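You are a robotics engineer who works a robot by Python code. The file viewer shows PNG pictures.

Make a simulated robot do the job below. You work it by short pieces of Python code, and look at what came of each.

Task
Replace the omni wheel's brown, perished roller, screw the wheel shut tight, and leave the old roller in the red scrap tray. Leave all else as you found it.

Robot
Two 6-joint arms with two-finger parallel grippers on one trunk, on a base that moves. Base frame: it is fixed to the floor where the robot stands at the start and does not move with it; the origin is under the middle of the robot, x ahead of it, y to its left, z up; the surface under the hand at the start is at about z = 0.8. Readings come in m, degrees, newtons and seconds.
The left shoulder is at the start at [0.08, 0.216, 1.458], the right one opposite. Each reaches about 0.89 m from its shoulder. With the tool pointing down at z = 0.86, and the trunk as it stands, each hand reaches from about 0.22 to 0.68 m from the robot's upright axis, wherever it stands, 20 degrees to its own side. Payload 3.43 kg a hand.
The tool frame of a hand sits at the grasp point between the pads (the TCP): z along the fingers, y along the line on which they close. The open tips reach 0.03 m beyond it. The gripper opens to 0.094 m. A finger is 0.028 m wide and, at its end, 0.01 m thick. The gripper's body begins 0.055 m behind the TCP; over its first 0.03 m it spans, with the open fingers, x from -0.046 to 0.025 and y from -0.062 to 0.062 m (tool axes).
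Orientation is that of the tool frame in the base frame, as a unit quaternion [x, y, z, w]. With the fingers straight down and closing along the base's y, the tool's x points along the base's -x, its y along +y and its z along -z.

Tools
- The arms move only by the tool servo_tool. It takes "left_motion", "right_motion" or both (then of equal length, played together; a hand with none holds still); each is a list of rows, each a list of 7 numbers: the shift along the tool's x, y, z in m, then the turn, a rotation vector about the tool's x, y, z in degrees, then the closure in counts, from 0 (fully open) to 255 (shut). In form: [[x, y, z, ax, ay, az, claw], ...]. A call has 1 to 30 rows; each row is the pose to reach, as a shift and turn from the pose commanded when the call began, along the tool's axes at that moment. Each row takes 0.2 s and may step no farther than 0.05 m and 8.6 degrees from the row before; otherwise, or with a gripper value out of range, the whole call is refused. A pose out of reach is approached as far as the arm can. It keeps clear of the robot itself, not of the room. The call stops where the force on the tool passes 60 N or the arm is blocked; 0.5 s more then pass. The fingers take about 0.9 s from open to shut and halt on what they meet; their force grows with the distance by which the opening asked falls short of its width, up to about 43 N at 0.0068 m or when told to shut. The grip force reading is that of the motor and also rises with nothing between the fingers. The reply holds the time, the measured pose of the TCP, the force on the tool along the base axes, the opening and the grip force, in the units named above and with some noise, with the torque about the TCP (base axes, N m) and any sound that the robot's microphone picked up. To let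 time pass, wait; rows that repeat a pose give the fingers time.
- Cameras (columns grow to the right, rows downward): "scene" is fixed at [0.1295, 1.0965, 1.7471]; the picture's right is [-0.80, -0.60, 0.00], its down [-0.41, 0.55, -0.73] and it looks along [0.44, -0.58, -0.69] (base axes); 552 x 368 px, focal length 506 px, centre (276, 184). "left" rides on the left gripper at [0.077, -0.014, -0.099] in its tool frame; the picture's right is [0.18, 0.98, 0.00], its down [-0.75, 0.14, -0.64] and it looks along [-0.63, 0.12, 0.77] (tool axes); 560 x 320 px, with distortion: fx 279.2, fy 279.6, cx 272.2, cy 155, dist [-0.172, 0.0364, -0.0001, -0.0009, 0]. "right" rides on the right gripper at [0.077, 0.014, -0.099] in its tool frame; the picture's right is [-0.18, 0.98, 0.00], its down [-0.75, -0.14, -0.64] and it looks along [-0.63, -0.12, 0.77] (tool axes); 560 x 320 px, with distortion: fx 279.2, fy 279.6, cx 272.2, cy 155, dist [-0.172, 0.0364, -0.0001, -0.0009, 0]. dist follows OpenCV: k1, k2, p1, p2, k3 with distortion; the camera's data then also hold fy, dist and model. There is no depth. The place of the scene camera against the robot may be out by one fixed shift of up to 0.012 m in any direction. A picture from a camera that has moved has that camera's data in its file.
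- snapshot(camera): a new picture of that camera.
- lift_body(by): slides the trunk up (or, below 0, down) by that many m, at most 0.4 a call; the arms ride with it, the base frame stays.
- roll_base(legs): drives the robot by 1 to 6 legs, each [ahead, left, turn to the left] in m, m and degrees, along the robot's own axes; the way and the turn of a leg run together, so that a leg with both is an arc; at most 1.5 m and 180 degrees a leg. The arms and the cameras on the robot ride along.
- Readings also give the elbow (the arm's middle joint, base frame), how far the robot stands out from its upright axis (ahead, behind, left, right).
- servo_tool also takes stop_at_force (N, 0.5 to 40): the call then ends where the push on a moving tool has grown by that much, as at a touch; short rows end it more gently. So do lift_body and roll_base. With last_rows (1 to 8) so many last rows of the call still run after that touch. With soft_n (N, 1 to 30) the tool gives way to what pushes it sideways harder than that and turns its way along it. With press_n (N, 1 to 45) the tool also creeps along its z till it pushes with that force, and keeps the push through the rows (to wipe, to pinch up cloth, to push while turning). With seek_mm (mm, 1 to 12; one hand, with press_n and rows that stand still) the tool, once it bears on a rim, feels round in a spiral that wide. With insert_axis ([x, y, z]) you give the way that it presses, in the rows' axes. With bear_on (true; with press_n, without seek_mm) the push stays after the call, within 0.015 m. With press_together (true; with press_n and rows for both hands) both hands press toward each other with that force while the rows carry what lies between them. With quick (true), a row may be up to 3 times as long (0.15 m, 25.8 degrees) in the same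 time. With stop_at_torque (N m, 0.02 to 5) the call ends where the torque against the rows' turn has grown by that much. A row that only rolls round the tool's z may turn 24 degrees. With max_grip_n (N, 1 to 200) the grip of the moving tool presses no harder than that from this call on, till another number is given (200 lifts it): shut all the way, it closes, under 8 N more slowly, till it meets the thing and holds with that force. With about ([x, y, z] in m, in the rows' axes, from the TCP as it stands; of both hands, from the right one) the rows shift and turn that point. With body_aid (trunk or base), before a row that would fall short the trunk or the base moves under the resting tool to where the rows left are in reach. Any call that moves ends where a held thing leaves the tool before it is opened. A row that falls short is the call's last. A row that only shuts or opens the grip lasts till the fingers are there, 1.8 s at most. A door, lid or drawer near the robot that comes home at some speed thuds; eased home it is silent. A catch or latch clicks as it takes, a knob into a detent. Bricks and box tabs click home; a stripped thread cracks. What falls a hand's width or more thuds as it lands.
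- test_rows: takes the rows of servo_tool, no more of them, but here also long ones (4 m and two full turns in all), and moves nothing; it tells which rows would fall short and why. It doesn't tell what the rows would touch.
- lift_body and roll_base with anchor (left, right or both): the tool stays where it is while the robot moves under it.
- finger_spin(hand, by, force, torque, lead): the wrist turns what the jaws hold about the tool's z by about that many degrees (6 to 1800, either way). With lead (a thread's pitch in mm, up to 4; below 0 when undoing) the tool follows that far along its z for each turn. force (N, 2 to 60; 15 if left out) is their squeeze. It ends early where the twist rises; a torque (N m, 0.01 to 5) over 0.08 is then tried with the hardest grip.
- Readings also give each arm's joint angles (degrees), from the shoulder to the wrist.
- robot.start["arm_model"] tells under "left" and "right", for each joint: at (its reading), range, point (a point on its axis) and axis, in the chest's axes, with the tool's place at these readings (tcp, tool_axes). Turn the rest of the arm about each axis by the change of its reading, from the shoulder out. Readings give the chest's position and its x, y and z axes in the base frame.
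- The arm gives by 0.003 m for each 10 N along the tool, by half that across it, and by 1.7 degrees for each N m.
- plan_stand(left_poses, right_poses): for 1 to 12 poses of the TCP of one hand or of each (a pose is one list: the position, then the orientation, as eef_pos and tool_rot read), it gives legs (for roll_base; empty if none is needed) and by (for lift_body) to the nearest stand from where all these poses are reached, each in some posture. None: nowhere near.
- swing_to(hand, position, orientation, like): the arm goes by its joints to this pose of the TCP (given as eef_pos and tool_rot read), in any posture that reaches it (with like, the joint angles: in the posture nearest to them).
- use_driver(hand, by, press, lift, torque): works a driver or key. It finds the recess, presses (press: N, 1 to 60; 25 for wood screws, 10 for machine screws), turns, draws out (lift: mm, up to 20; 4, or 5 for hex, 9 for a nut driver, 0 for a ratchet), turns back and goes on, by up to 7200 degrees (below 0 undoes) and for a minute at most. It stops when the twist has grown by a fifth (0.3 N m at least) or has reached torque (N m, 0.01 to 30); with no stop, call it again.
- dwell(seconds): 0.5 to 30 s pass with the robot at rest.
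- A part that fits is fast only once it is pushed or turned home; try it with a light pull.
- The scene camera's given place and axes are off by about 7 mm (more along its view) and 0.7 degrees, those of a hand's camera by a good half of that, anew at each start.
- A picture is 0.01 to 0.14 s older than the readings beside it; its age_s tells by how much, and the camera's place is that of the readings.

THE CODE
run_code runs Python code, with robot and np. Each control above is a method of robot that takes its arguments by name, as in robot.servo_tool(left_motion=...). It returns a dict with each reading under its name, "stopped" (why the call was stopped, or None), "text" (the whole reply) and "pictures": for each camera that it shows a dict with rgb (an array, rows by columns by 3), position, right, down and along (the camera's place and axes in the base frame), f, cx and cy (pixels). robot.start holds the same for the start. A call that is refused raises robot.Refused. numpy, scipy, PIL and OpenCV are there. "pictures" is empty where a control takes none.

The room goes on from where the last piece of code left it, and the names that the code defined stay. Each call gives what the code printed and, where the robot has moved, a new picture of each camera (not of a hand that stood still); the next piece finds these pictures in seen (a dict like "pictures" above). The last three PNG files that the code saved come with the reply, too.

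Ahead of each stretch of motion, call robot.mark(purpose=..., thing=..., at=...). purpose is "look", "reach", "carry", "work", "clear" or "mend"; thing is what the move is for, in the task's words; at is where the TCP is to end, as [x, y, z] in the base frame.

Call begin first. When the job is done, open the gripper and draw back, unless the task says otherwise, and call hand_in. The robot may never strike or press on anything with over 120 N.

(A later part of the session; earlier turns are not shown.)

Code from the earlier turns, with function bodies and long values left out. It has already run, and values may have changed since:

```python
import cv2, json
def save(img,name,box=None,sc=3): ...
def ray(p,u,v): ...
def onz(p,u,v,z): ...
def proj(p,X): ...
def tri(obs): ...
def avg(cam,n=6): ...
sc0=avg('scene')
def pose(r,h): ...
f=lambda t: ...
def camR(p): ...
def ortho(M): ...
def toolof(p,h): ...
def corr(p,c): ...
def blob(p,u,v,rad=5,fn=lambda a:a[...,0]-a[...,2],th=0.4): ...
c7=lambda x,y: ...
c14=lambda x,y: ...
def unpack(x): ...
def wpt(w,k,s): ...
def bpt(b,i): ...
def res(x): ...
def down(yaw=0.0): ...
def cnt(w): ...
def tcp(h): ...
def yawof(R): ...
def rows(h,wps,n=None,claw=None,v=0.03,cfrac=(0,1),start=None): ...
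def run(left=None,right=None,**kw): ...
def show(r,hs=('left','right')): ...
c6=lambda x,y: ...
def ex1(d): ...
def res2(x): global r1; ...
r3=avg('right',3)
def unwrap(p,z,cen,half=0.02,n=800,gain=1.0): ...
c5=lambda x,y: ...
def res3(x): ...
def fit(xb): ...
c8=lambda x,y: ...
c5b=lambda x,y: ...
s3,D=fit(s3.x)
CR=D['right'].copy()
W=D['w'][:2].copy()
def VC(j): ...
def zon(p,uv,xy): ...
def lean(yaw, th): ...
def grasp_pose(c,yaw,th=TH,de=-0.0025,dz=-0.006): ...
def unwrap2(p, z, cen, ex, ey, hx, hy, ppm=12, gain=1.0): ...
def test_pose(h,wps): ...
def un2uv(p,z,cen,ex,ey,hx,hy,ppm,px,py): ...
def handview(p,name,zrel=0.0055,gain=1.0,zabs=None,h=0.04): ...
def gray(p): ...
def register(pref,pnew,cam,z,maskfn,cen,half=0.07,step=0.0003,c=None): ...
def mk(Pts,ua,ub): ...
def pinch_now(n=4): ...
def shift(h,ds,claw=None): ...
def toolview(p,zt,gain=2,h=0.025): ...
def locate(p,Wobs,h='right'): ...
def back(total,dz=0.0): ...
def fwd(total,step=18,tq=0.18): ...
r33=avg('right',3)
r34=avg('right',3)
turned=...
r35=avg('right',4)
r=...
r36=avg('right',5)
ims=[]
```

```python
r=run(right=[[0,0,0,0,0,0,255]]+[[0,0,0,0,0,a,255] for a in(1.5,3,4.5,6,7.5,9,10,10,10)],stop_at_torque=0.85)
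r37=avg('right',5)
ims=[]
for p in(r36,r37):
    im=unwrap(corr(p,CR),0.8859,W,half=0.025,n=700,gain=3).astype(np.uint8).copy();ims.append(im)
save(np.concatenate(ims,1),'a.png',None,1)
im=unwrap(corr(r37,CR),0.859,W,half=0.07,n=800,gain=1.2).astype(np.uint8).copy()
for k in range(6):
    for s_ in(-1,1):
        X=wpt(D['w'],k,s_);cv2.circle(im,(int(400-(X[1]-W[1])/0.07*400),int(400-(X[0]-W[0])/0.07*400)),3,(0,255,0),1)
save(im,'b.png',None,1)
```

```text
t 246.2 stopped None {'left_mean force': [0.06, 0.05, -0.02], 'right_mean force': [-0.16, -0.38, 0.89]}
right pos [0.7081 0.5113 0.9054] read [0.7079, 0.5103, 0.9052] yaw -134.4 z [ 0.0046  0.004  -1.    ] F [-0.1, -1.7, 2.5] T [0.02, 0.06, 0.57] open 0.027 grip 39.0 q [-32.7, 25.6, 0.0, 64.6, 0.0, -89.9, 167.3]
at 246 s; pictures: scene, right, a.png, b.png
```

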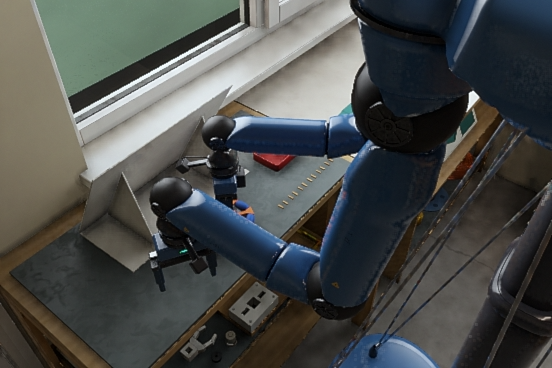

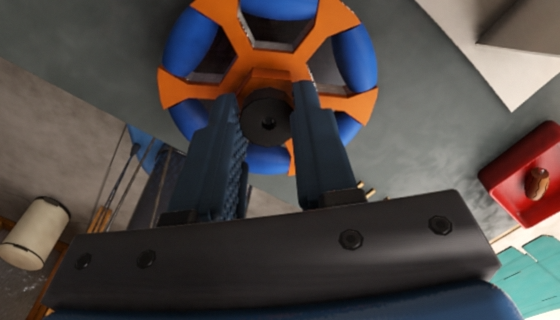

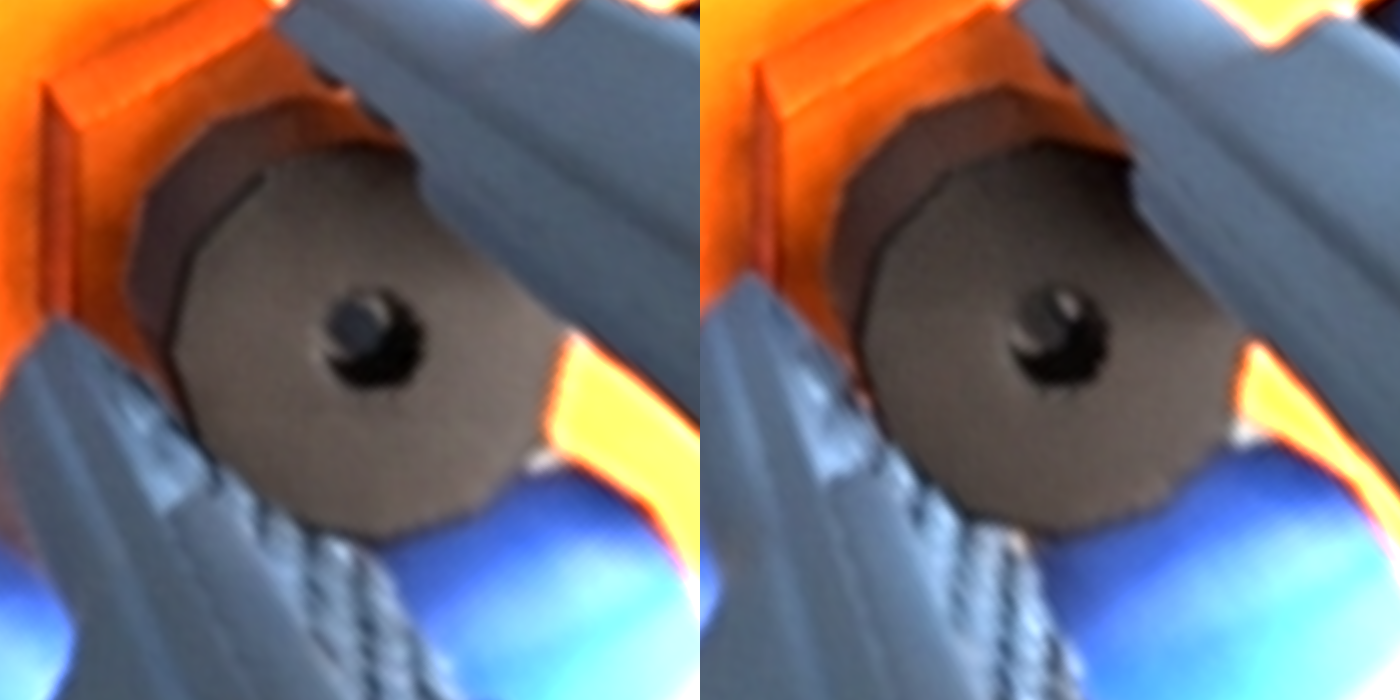

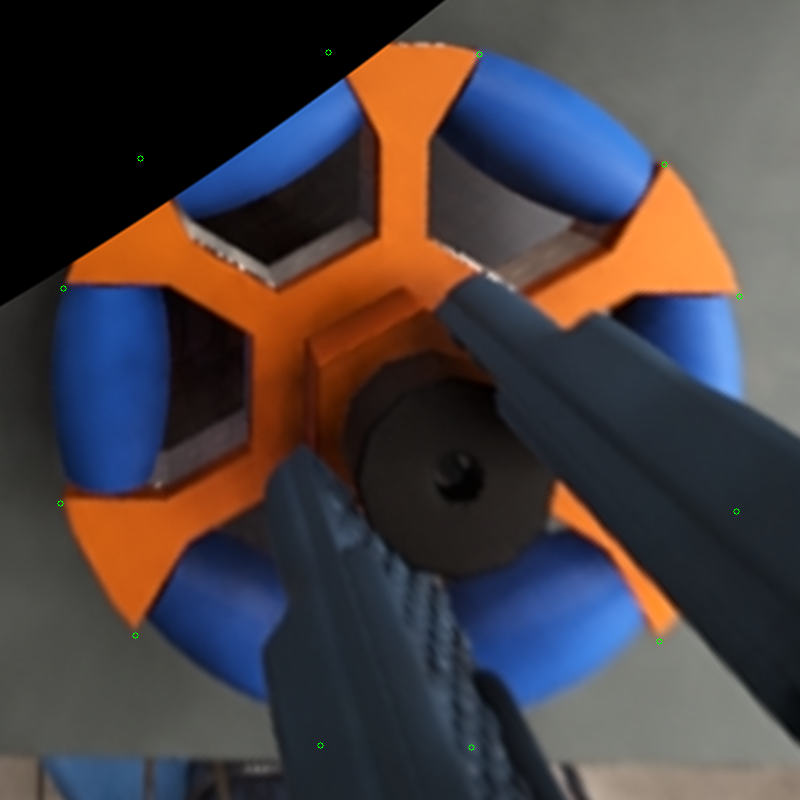

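```python
robot.mark(purpose="clear",thing="omni wheel's thumb nut",at=[0.62,0.33,0.96])
r=run(right=[[0,0,0,0,0,0,int(cnt(0.042))]])
P0,R0=tcp('right')
mr=rows('right',[(P0+[0,0,0.018],down(-131)),([0.712,0.515,0.96],down(-105))],n=6,claw=0,cfrac=(0.15,1))
r=run(right=mr)
r38=avg('right',5)
save(np.clip(r38['rgb']*1.2,0,255),'a.png',(160,0,400,170),5)
```

```text
t 247.0 stopped None {'left_mean force': [-0.18, -0.16, -0.26], 'right_mean force': [-0.5, -0.51, 1.7]}
right pos [0.709  0.5122 0.9048] read [0.7085, 0.5115, 0.9036] yaw -135.5 z [ 0.0048  0.0029 -1.    ] F [-0.9, 0.6, -0.9] T [0.0, -0.02, 0.03] open 0.0417 grip 0.0 q [-32.7, 25.6, 0.0, 64.4, 0.0, -89.7, 168.2]
t 248.7 stopped None {}
right pos [0.7116 0.5158 0.9599] read [0.7111, 0.5143, 0.9599] yaw -105.1 z [ 0.0027 -0.0011 -1.    ] F [0.2, -0.2, -0.9] T [0.03, 0.01, 0.02] open 0.0939 grip 0.0 q [-32.8, 26.1, 0.0, 73.5, 0.0, -99.6, 138.1]
at 249 s; pictures: scene, right, a.png
```

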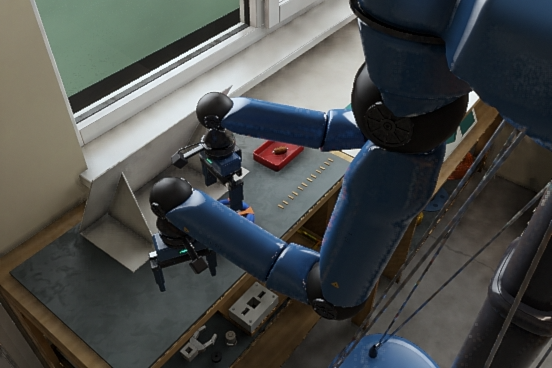

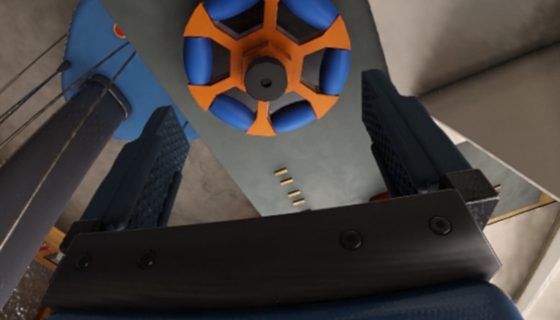

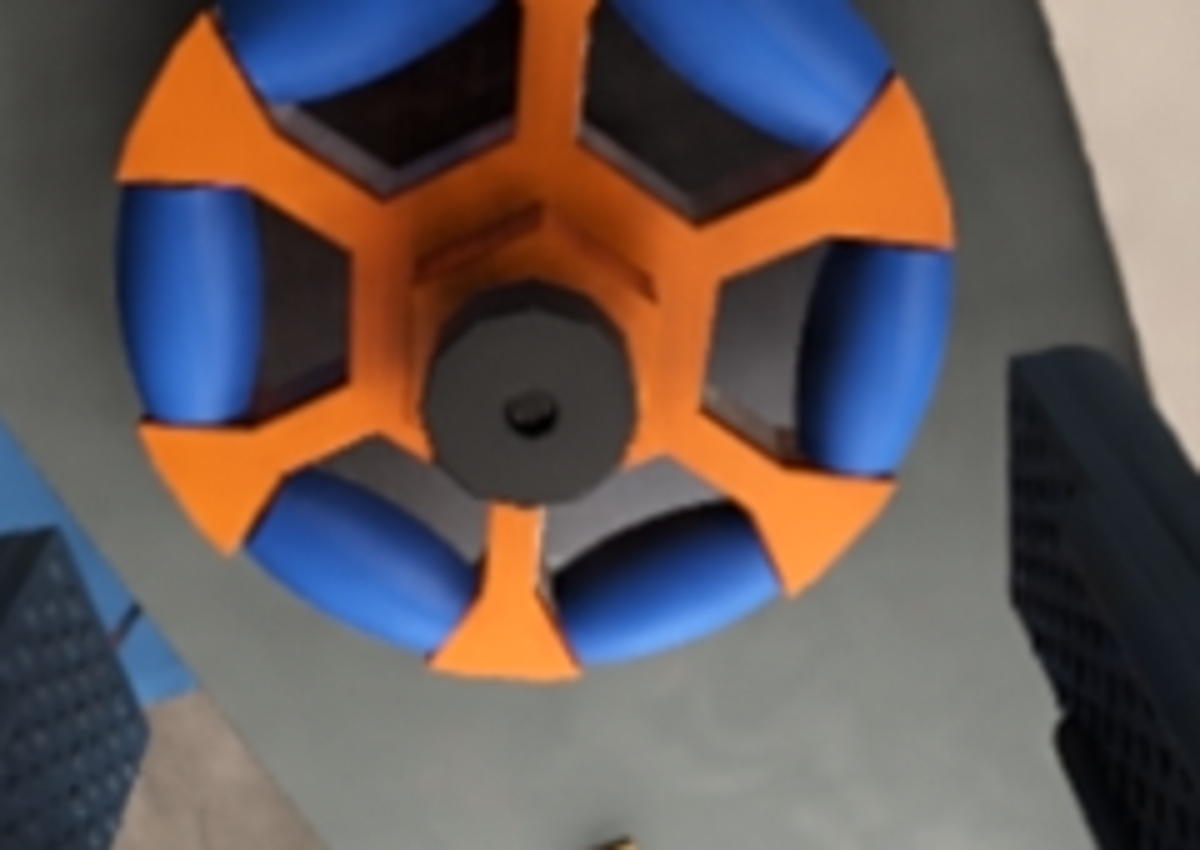

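```python
mr=rows('right',[([0.69,0.44,0.965],down(-65)),([0.665,0.33,0.96],down(0))],v=0.045)
print(len(mr),robot.test_rows(right_motion=mr)['text'])
robot.mark(purpose="clear",thing="omni wheel",at=[0.665,0.33,0.96])
r=run(right=mr)
r39=avg('right',4);sc3=avg('scene',4)
save(r39['rgb'],'a.png',None,2.4)
save(np.concatenate([sc0['rgb'][90:280,170:370],sc3['rgb'][90:280,170:370]],1),'b.png',None,3.5)
```

```text
16 every row is in reach
t 252.3 stopped None {}
right pos [0.6644 0.3284 0.9606] read [0.6642, 0.3271, 0.9595] yaw -0.1 z [-0.0101  0.     -0.9999] F [-0.3, 0.8, 0.5] T [-0.02, 0.03, 0.01] open 0.0939 grip 0.2 q [-13.4, 7.2, 0.0, 100.6, 0.1, -108.3, 13.7]
at 252 s; pictures: scene, right, a.png, b.png
```

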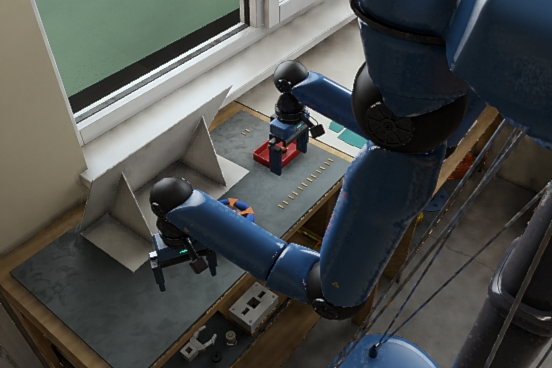

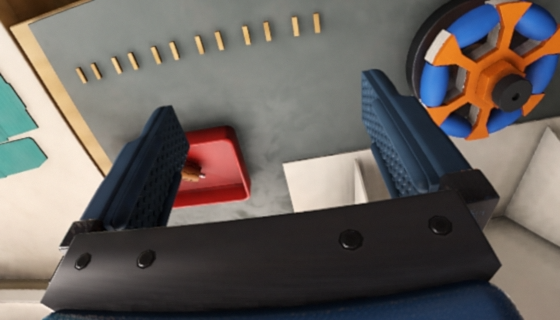

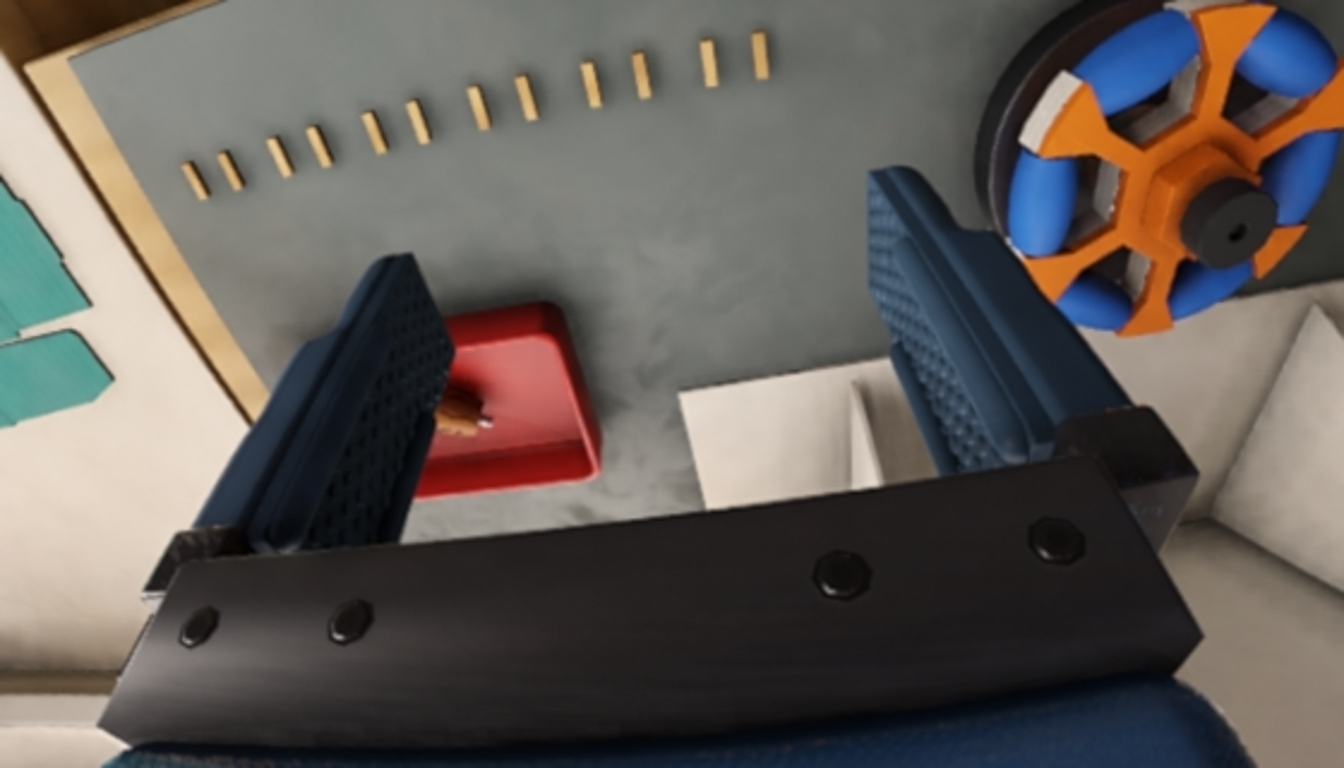

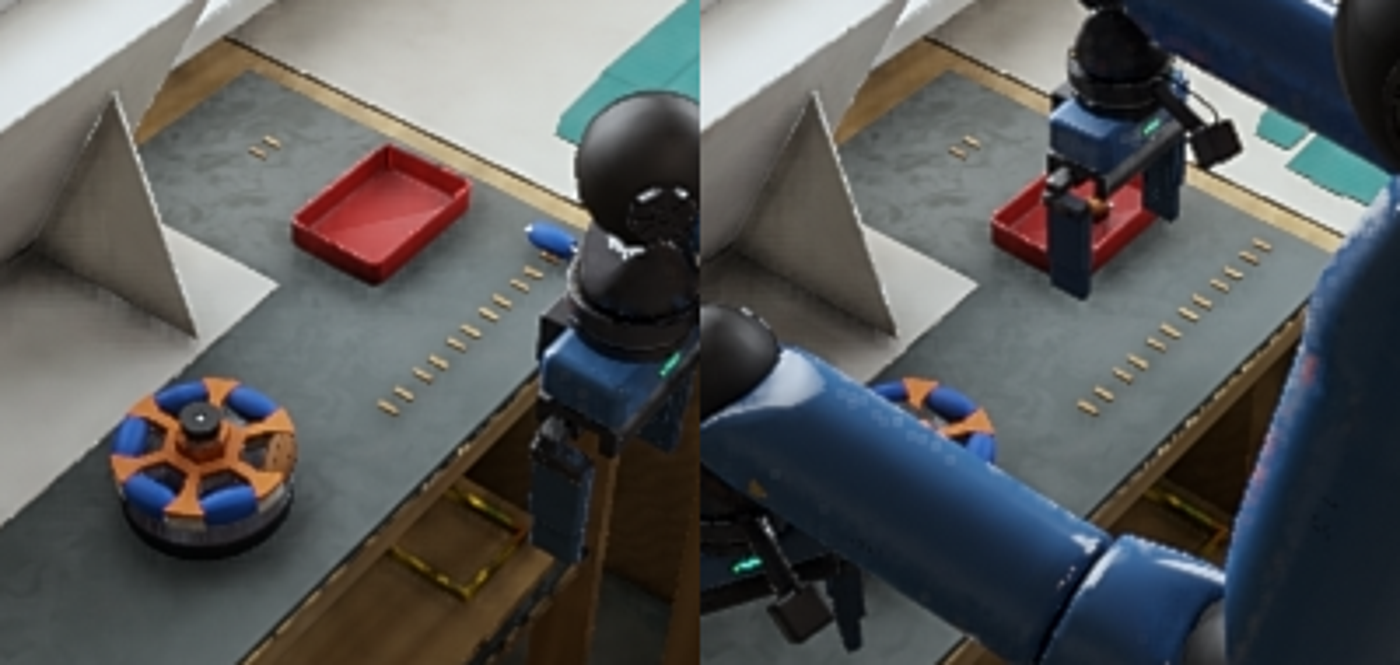

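Request:
hand_in()

```text
Handed in.
```

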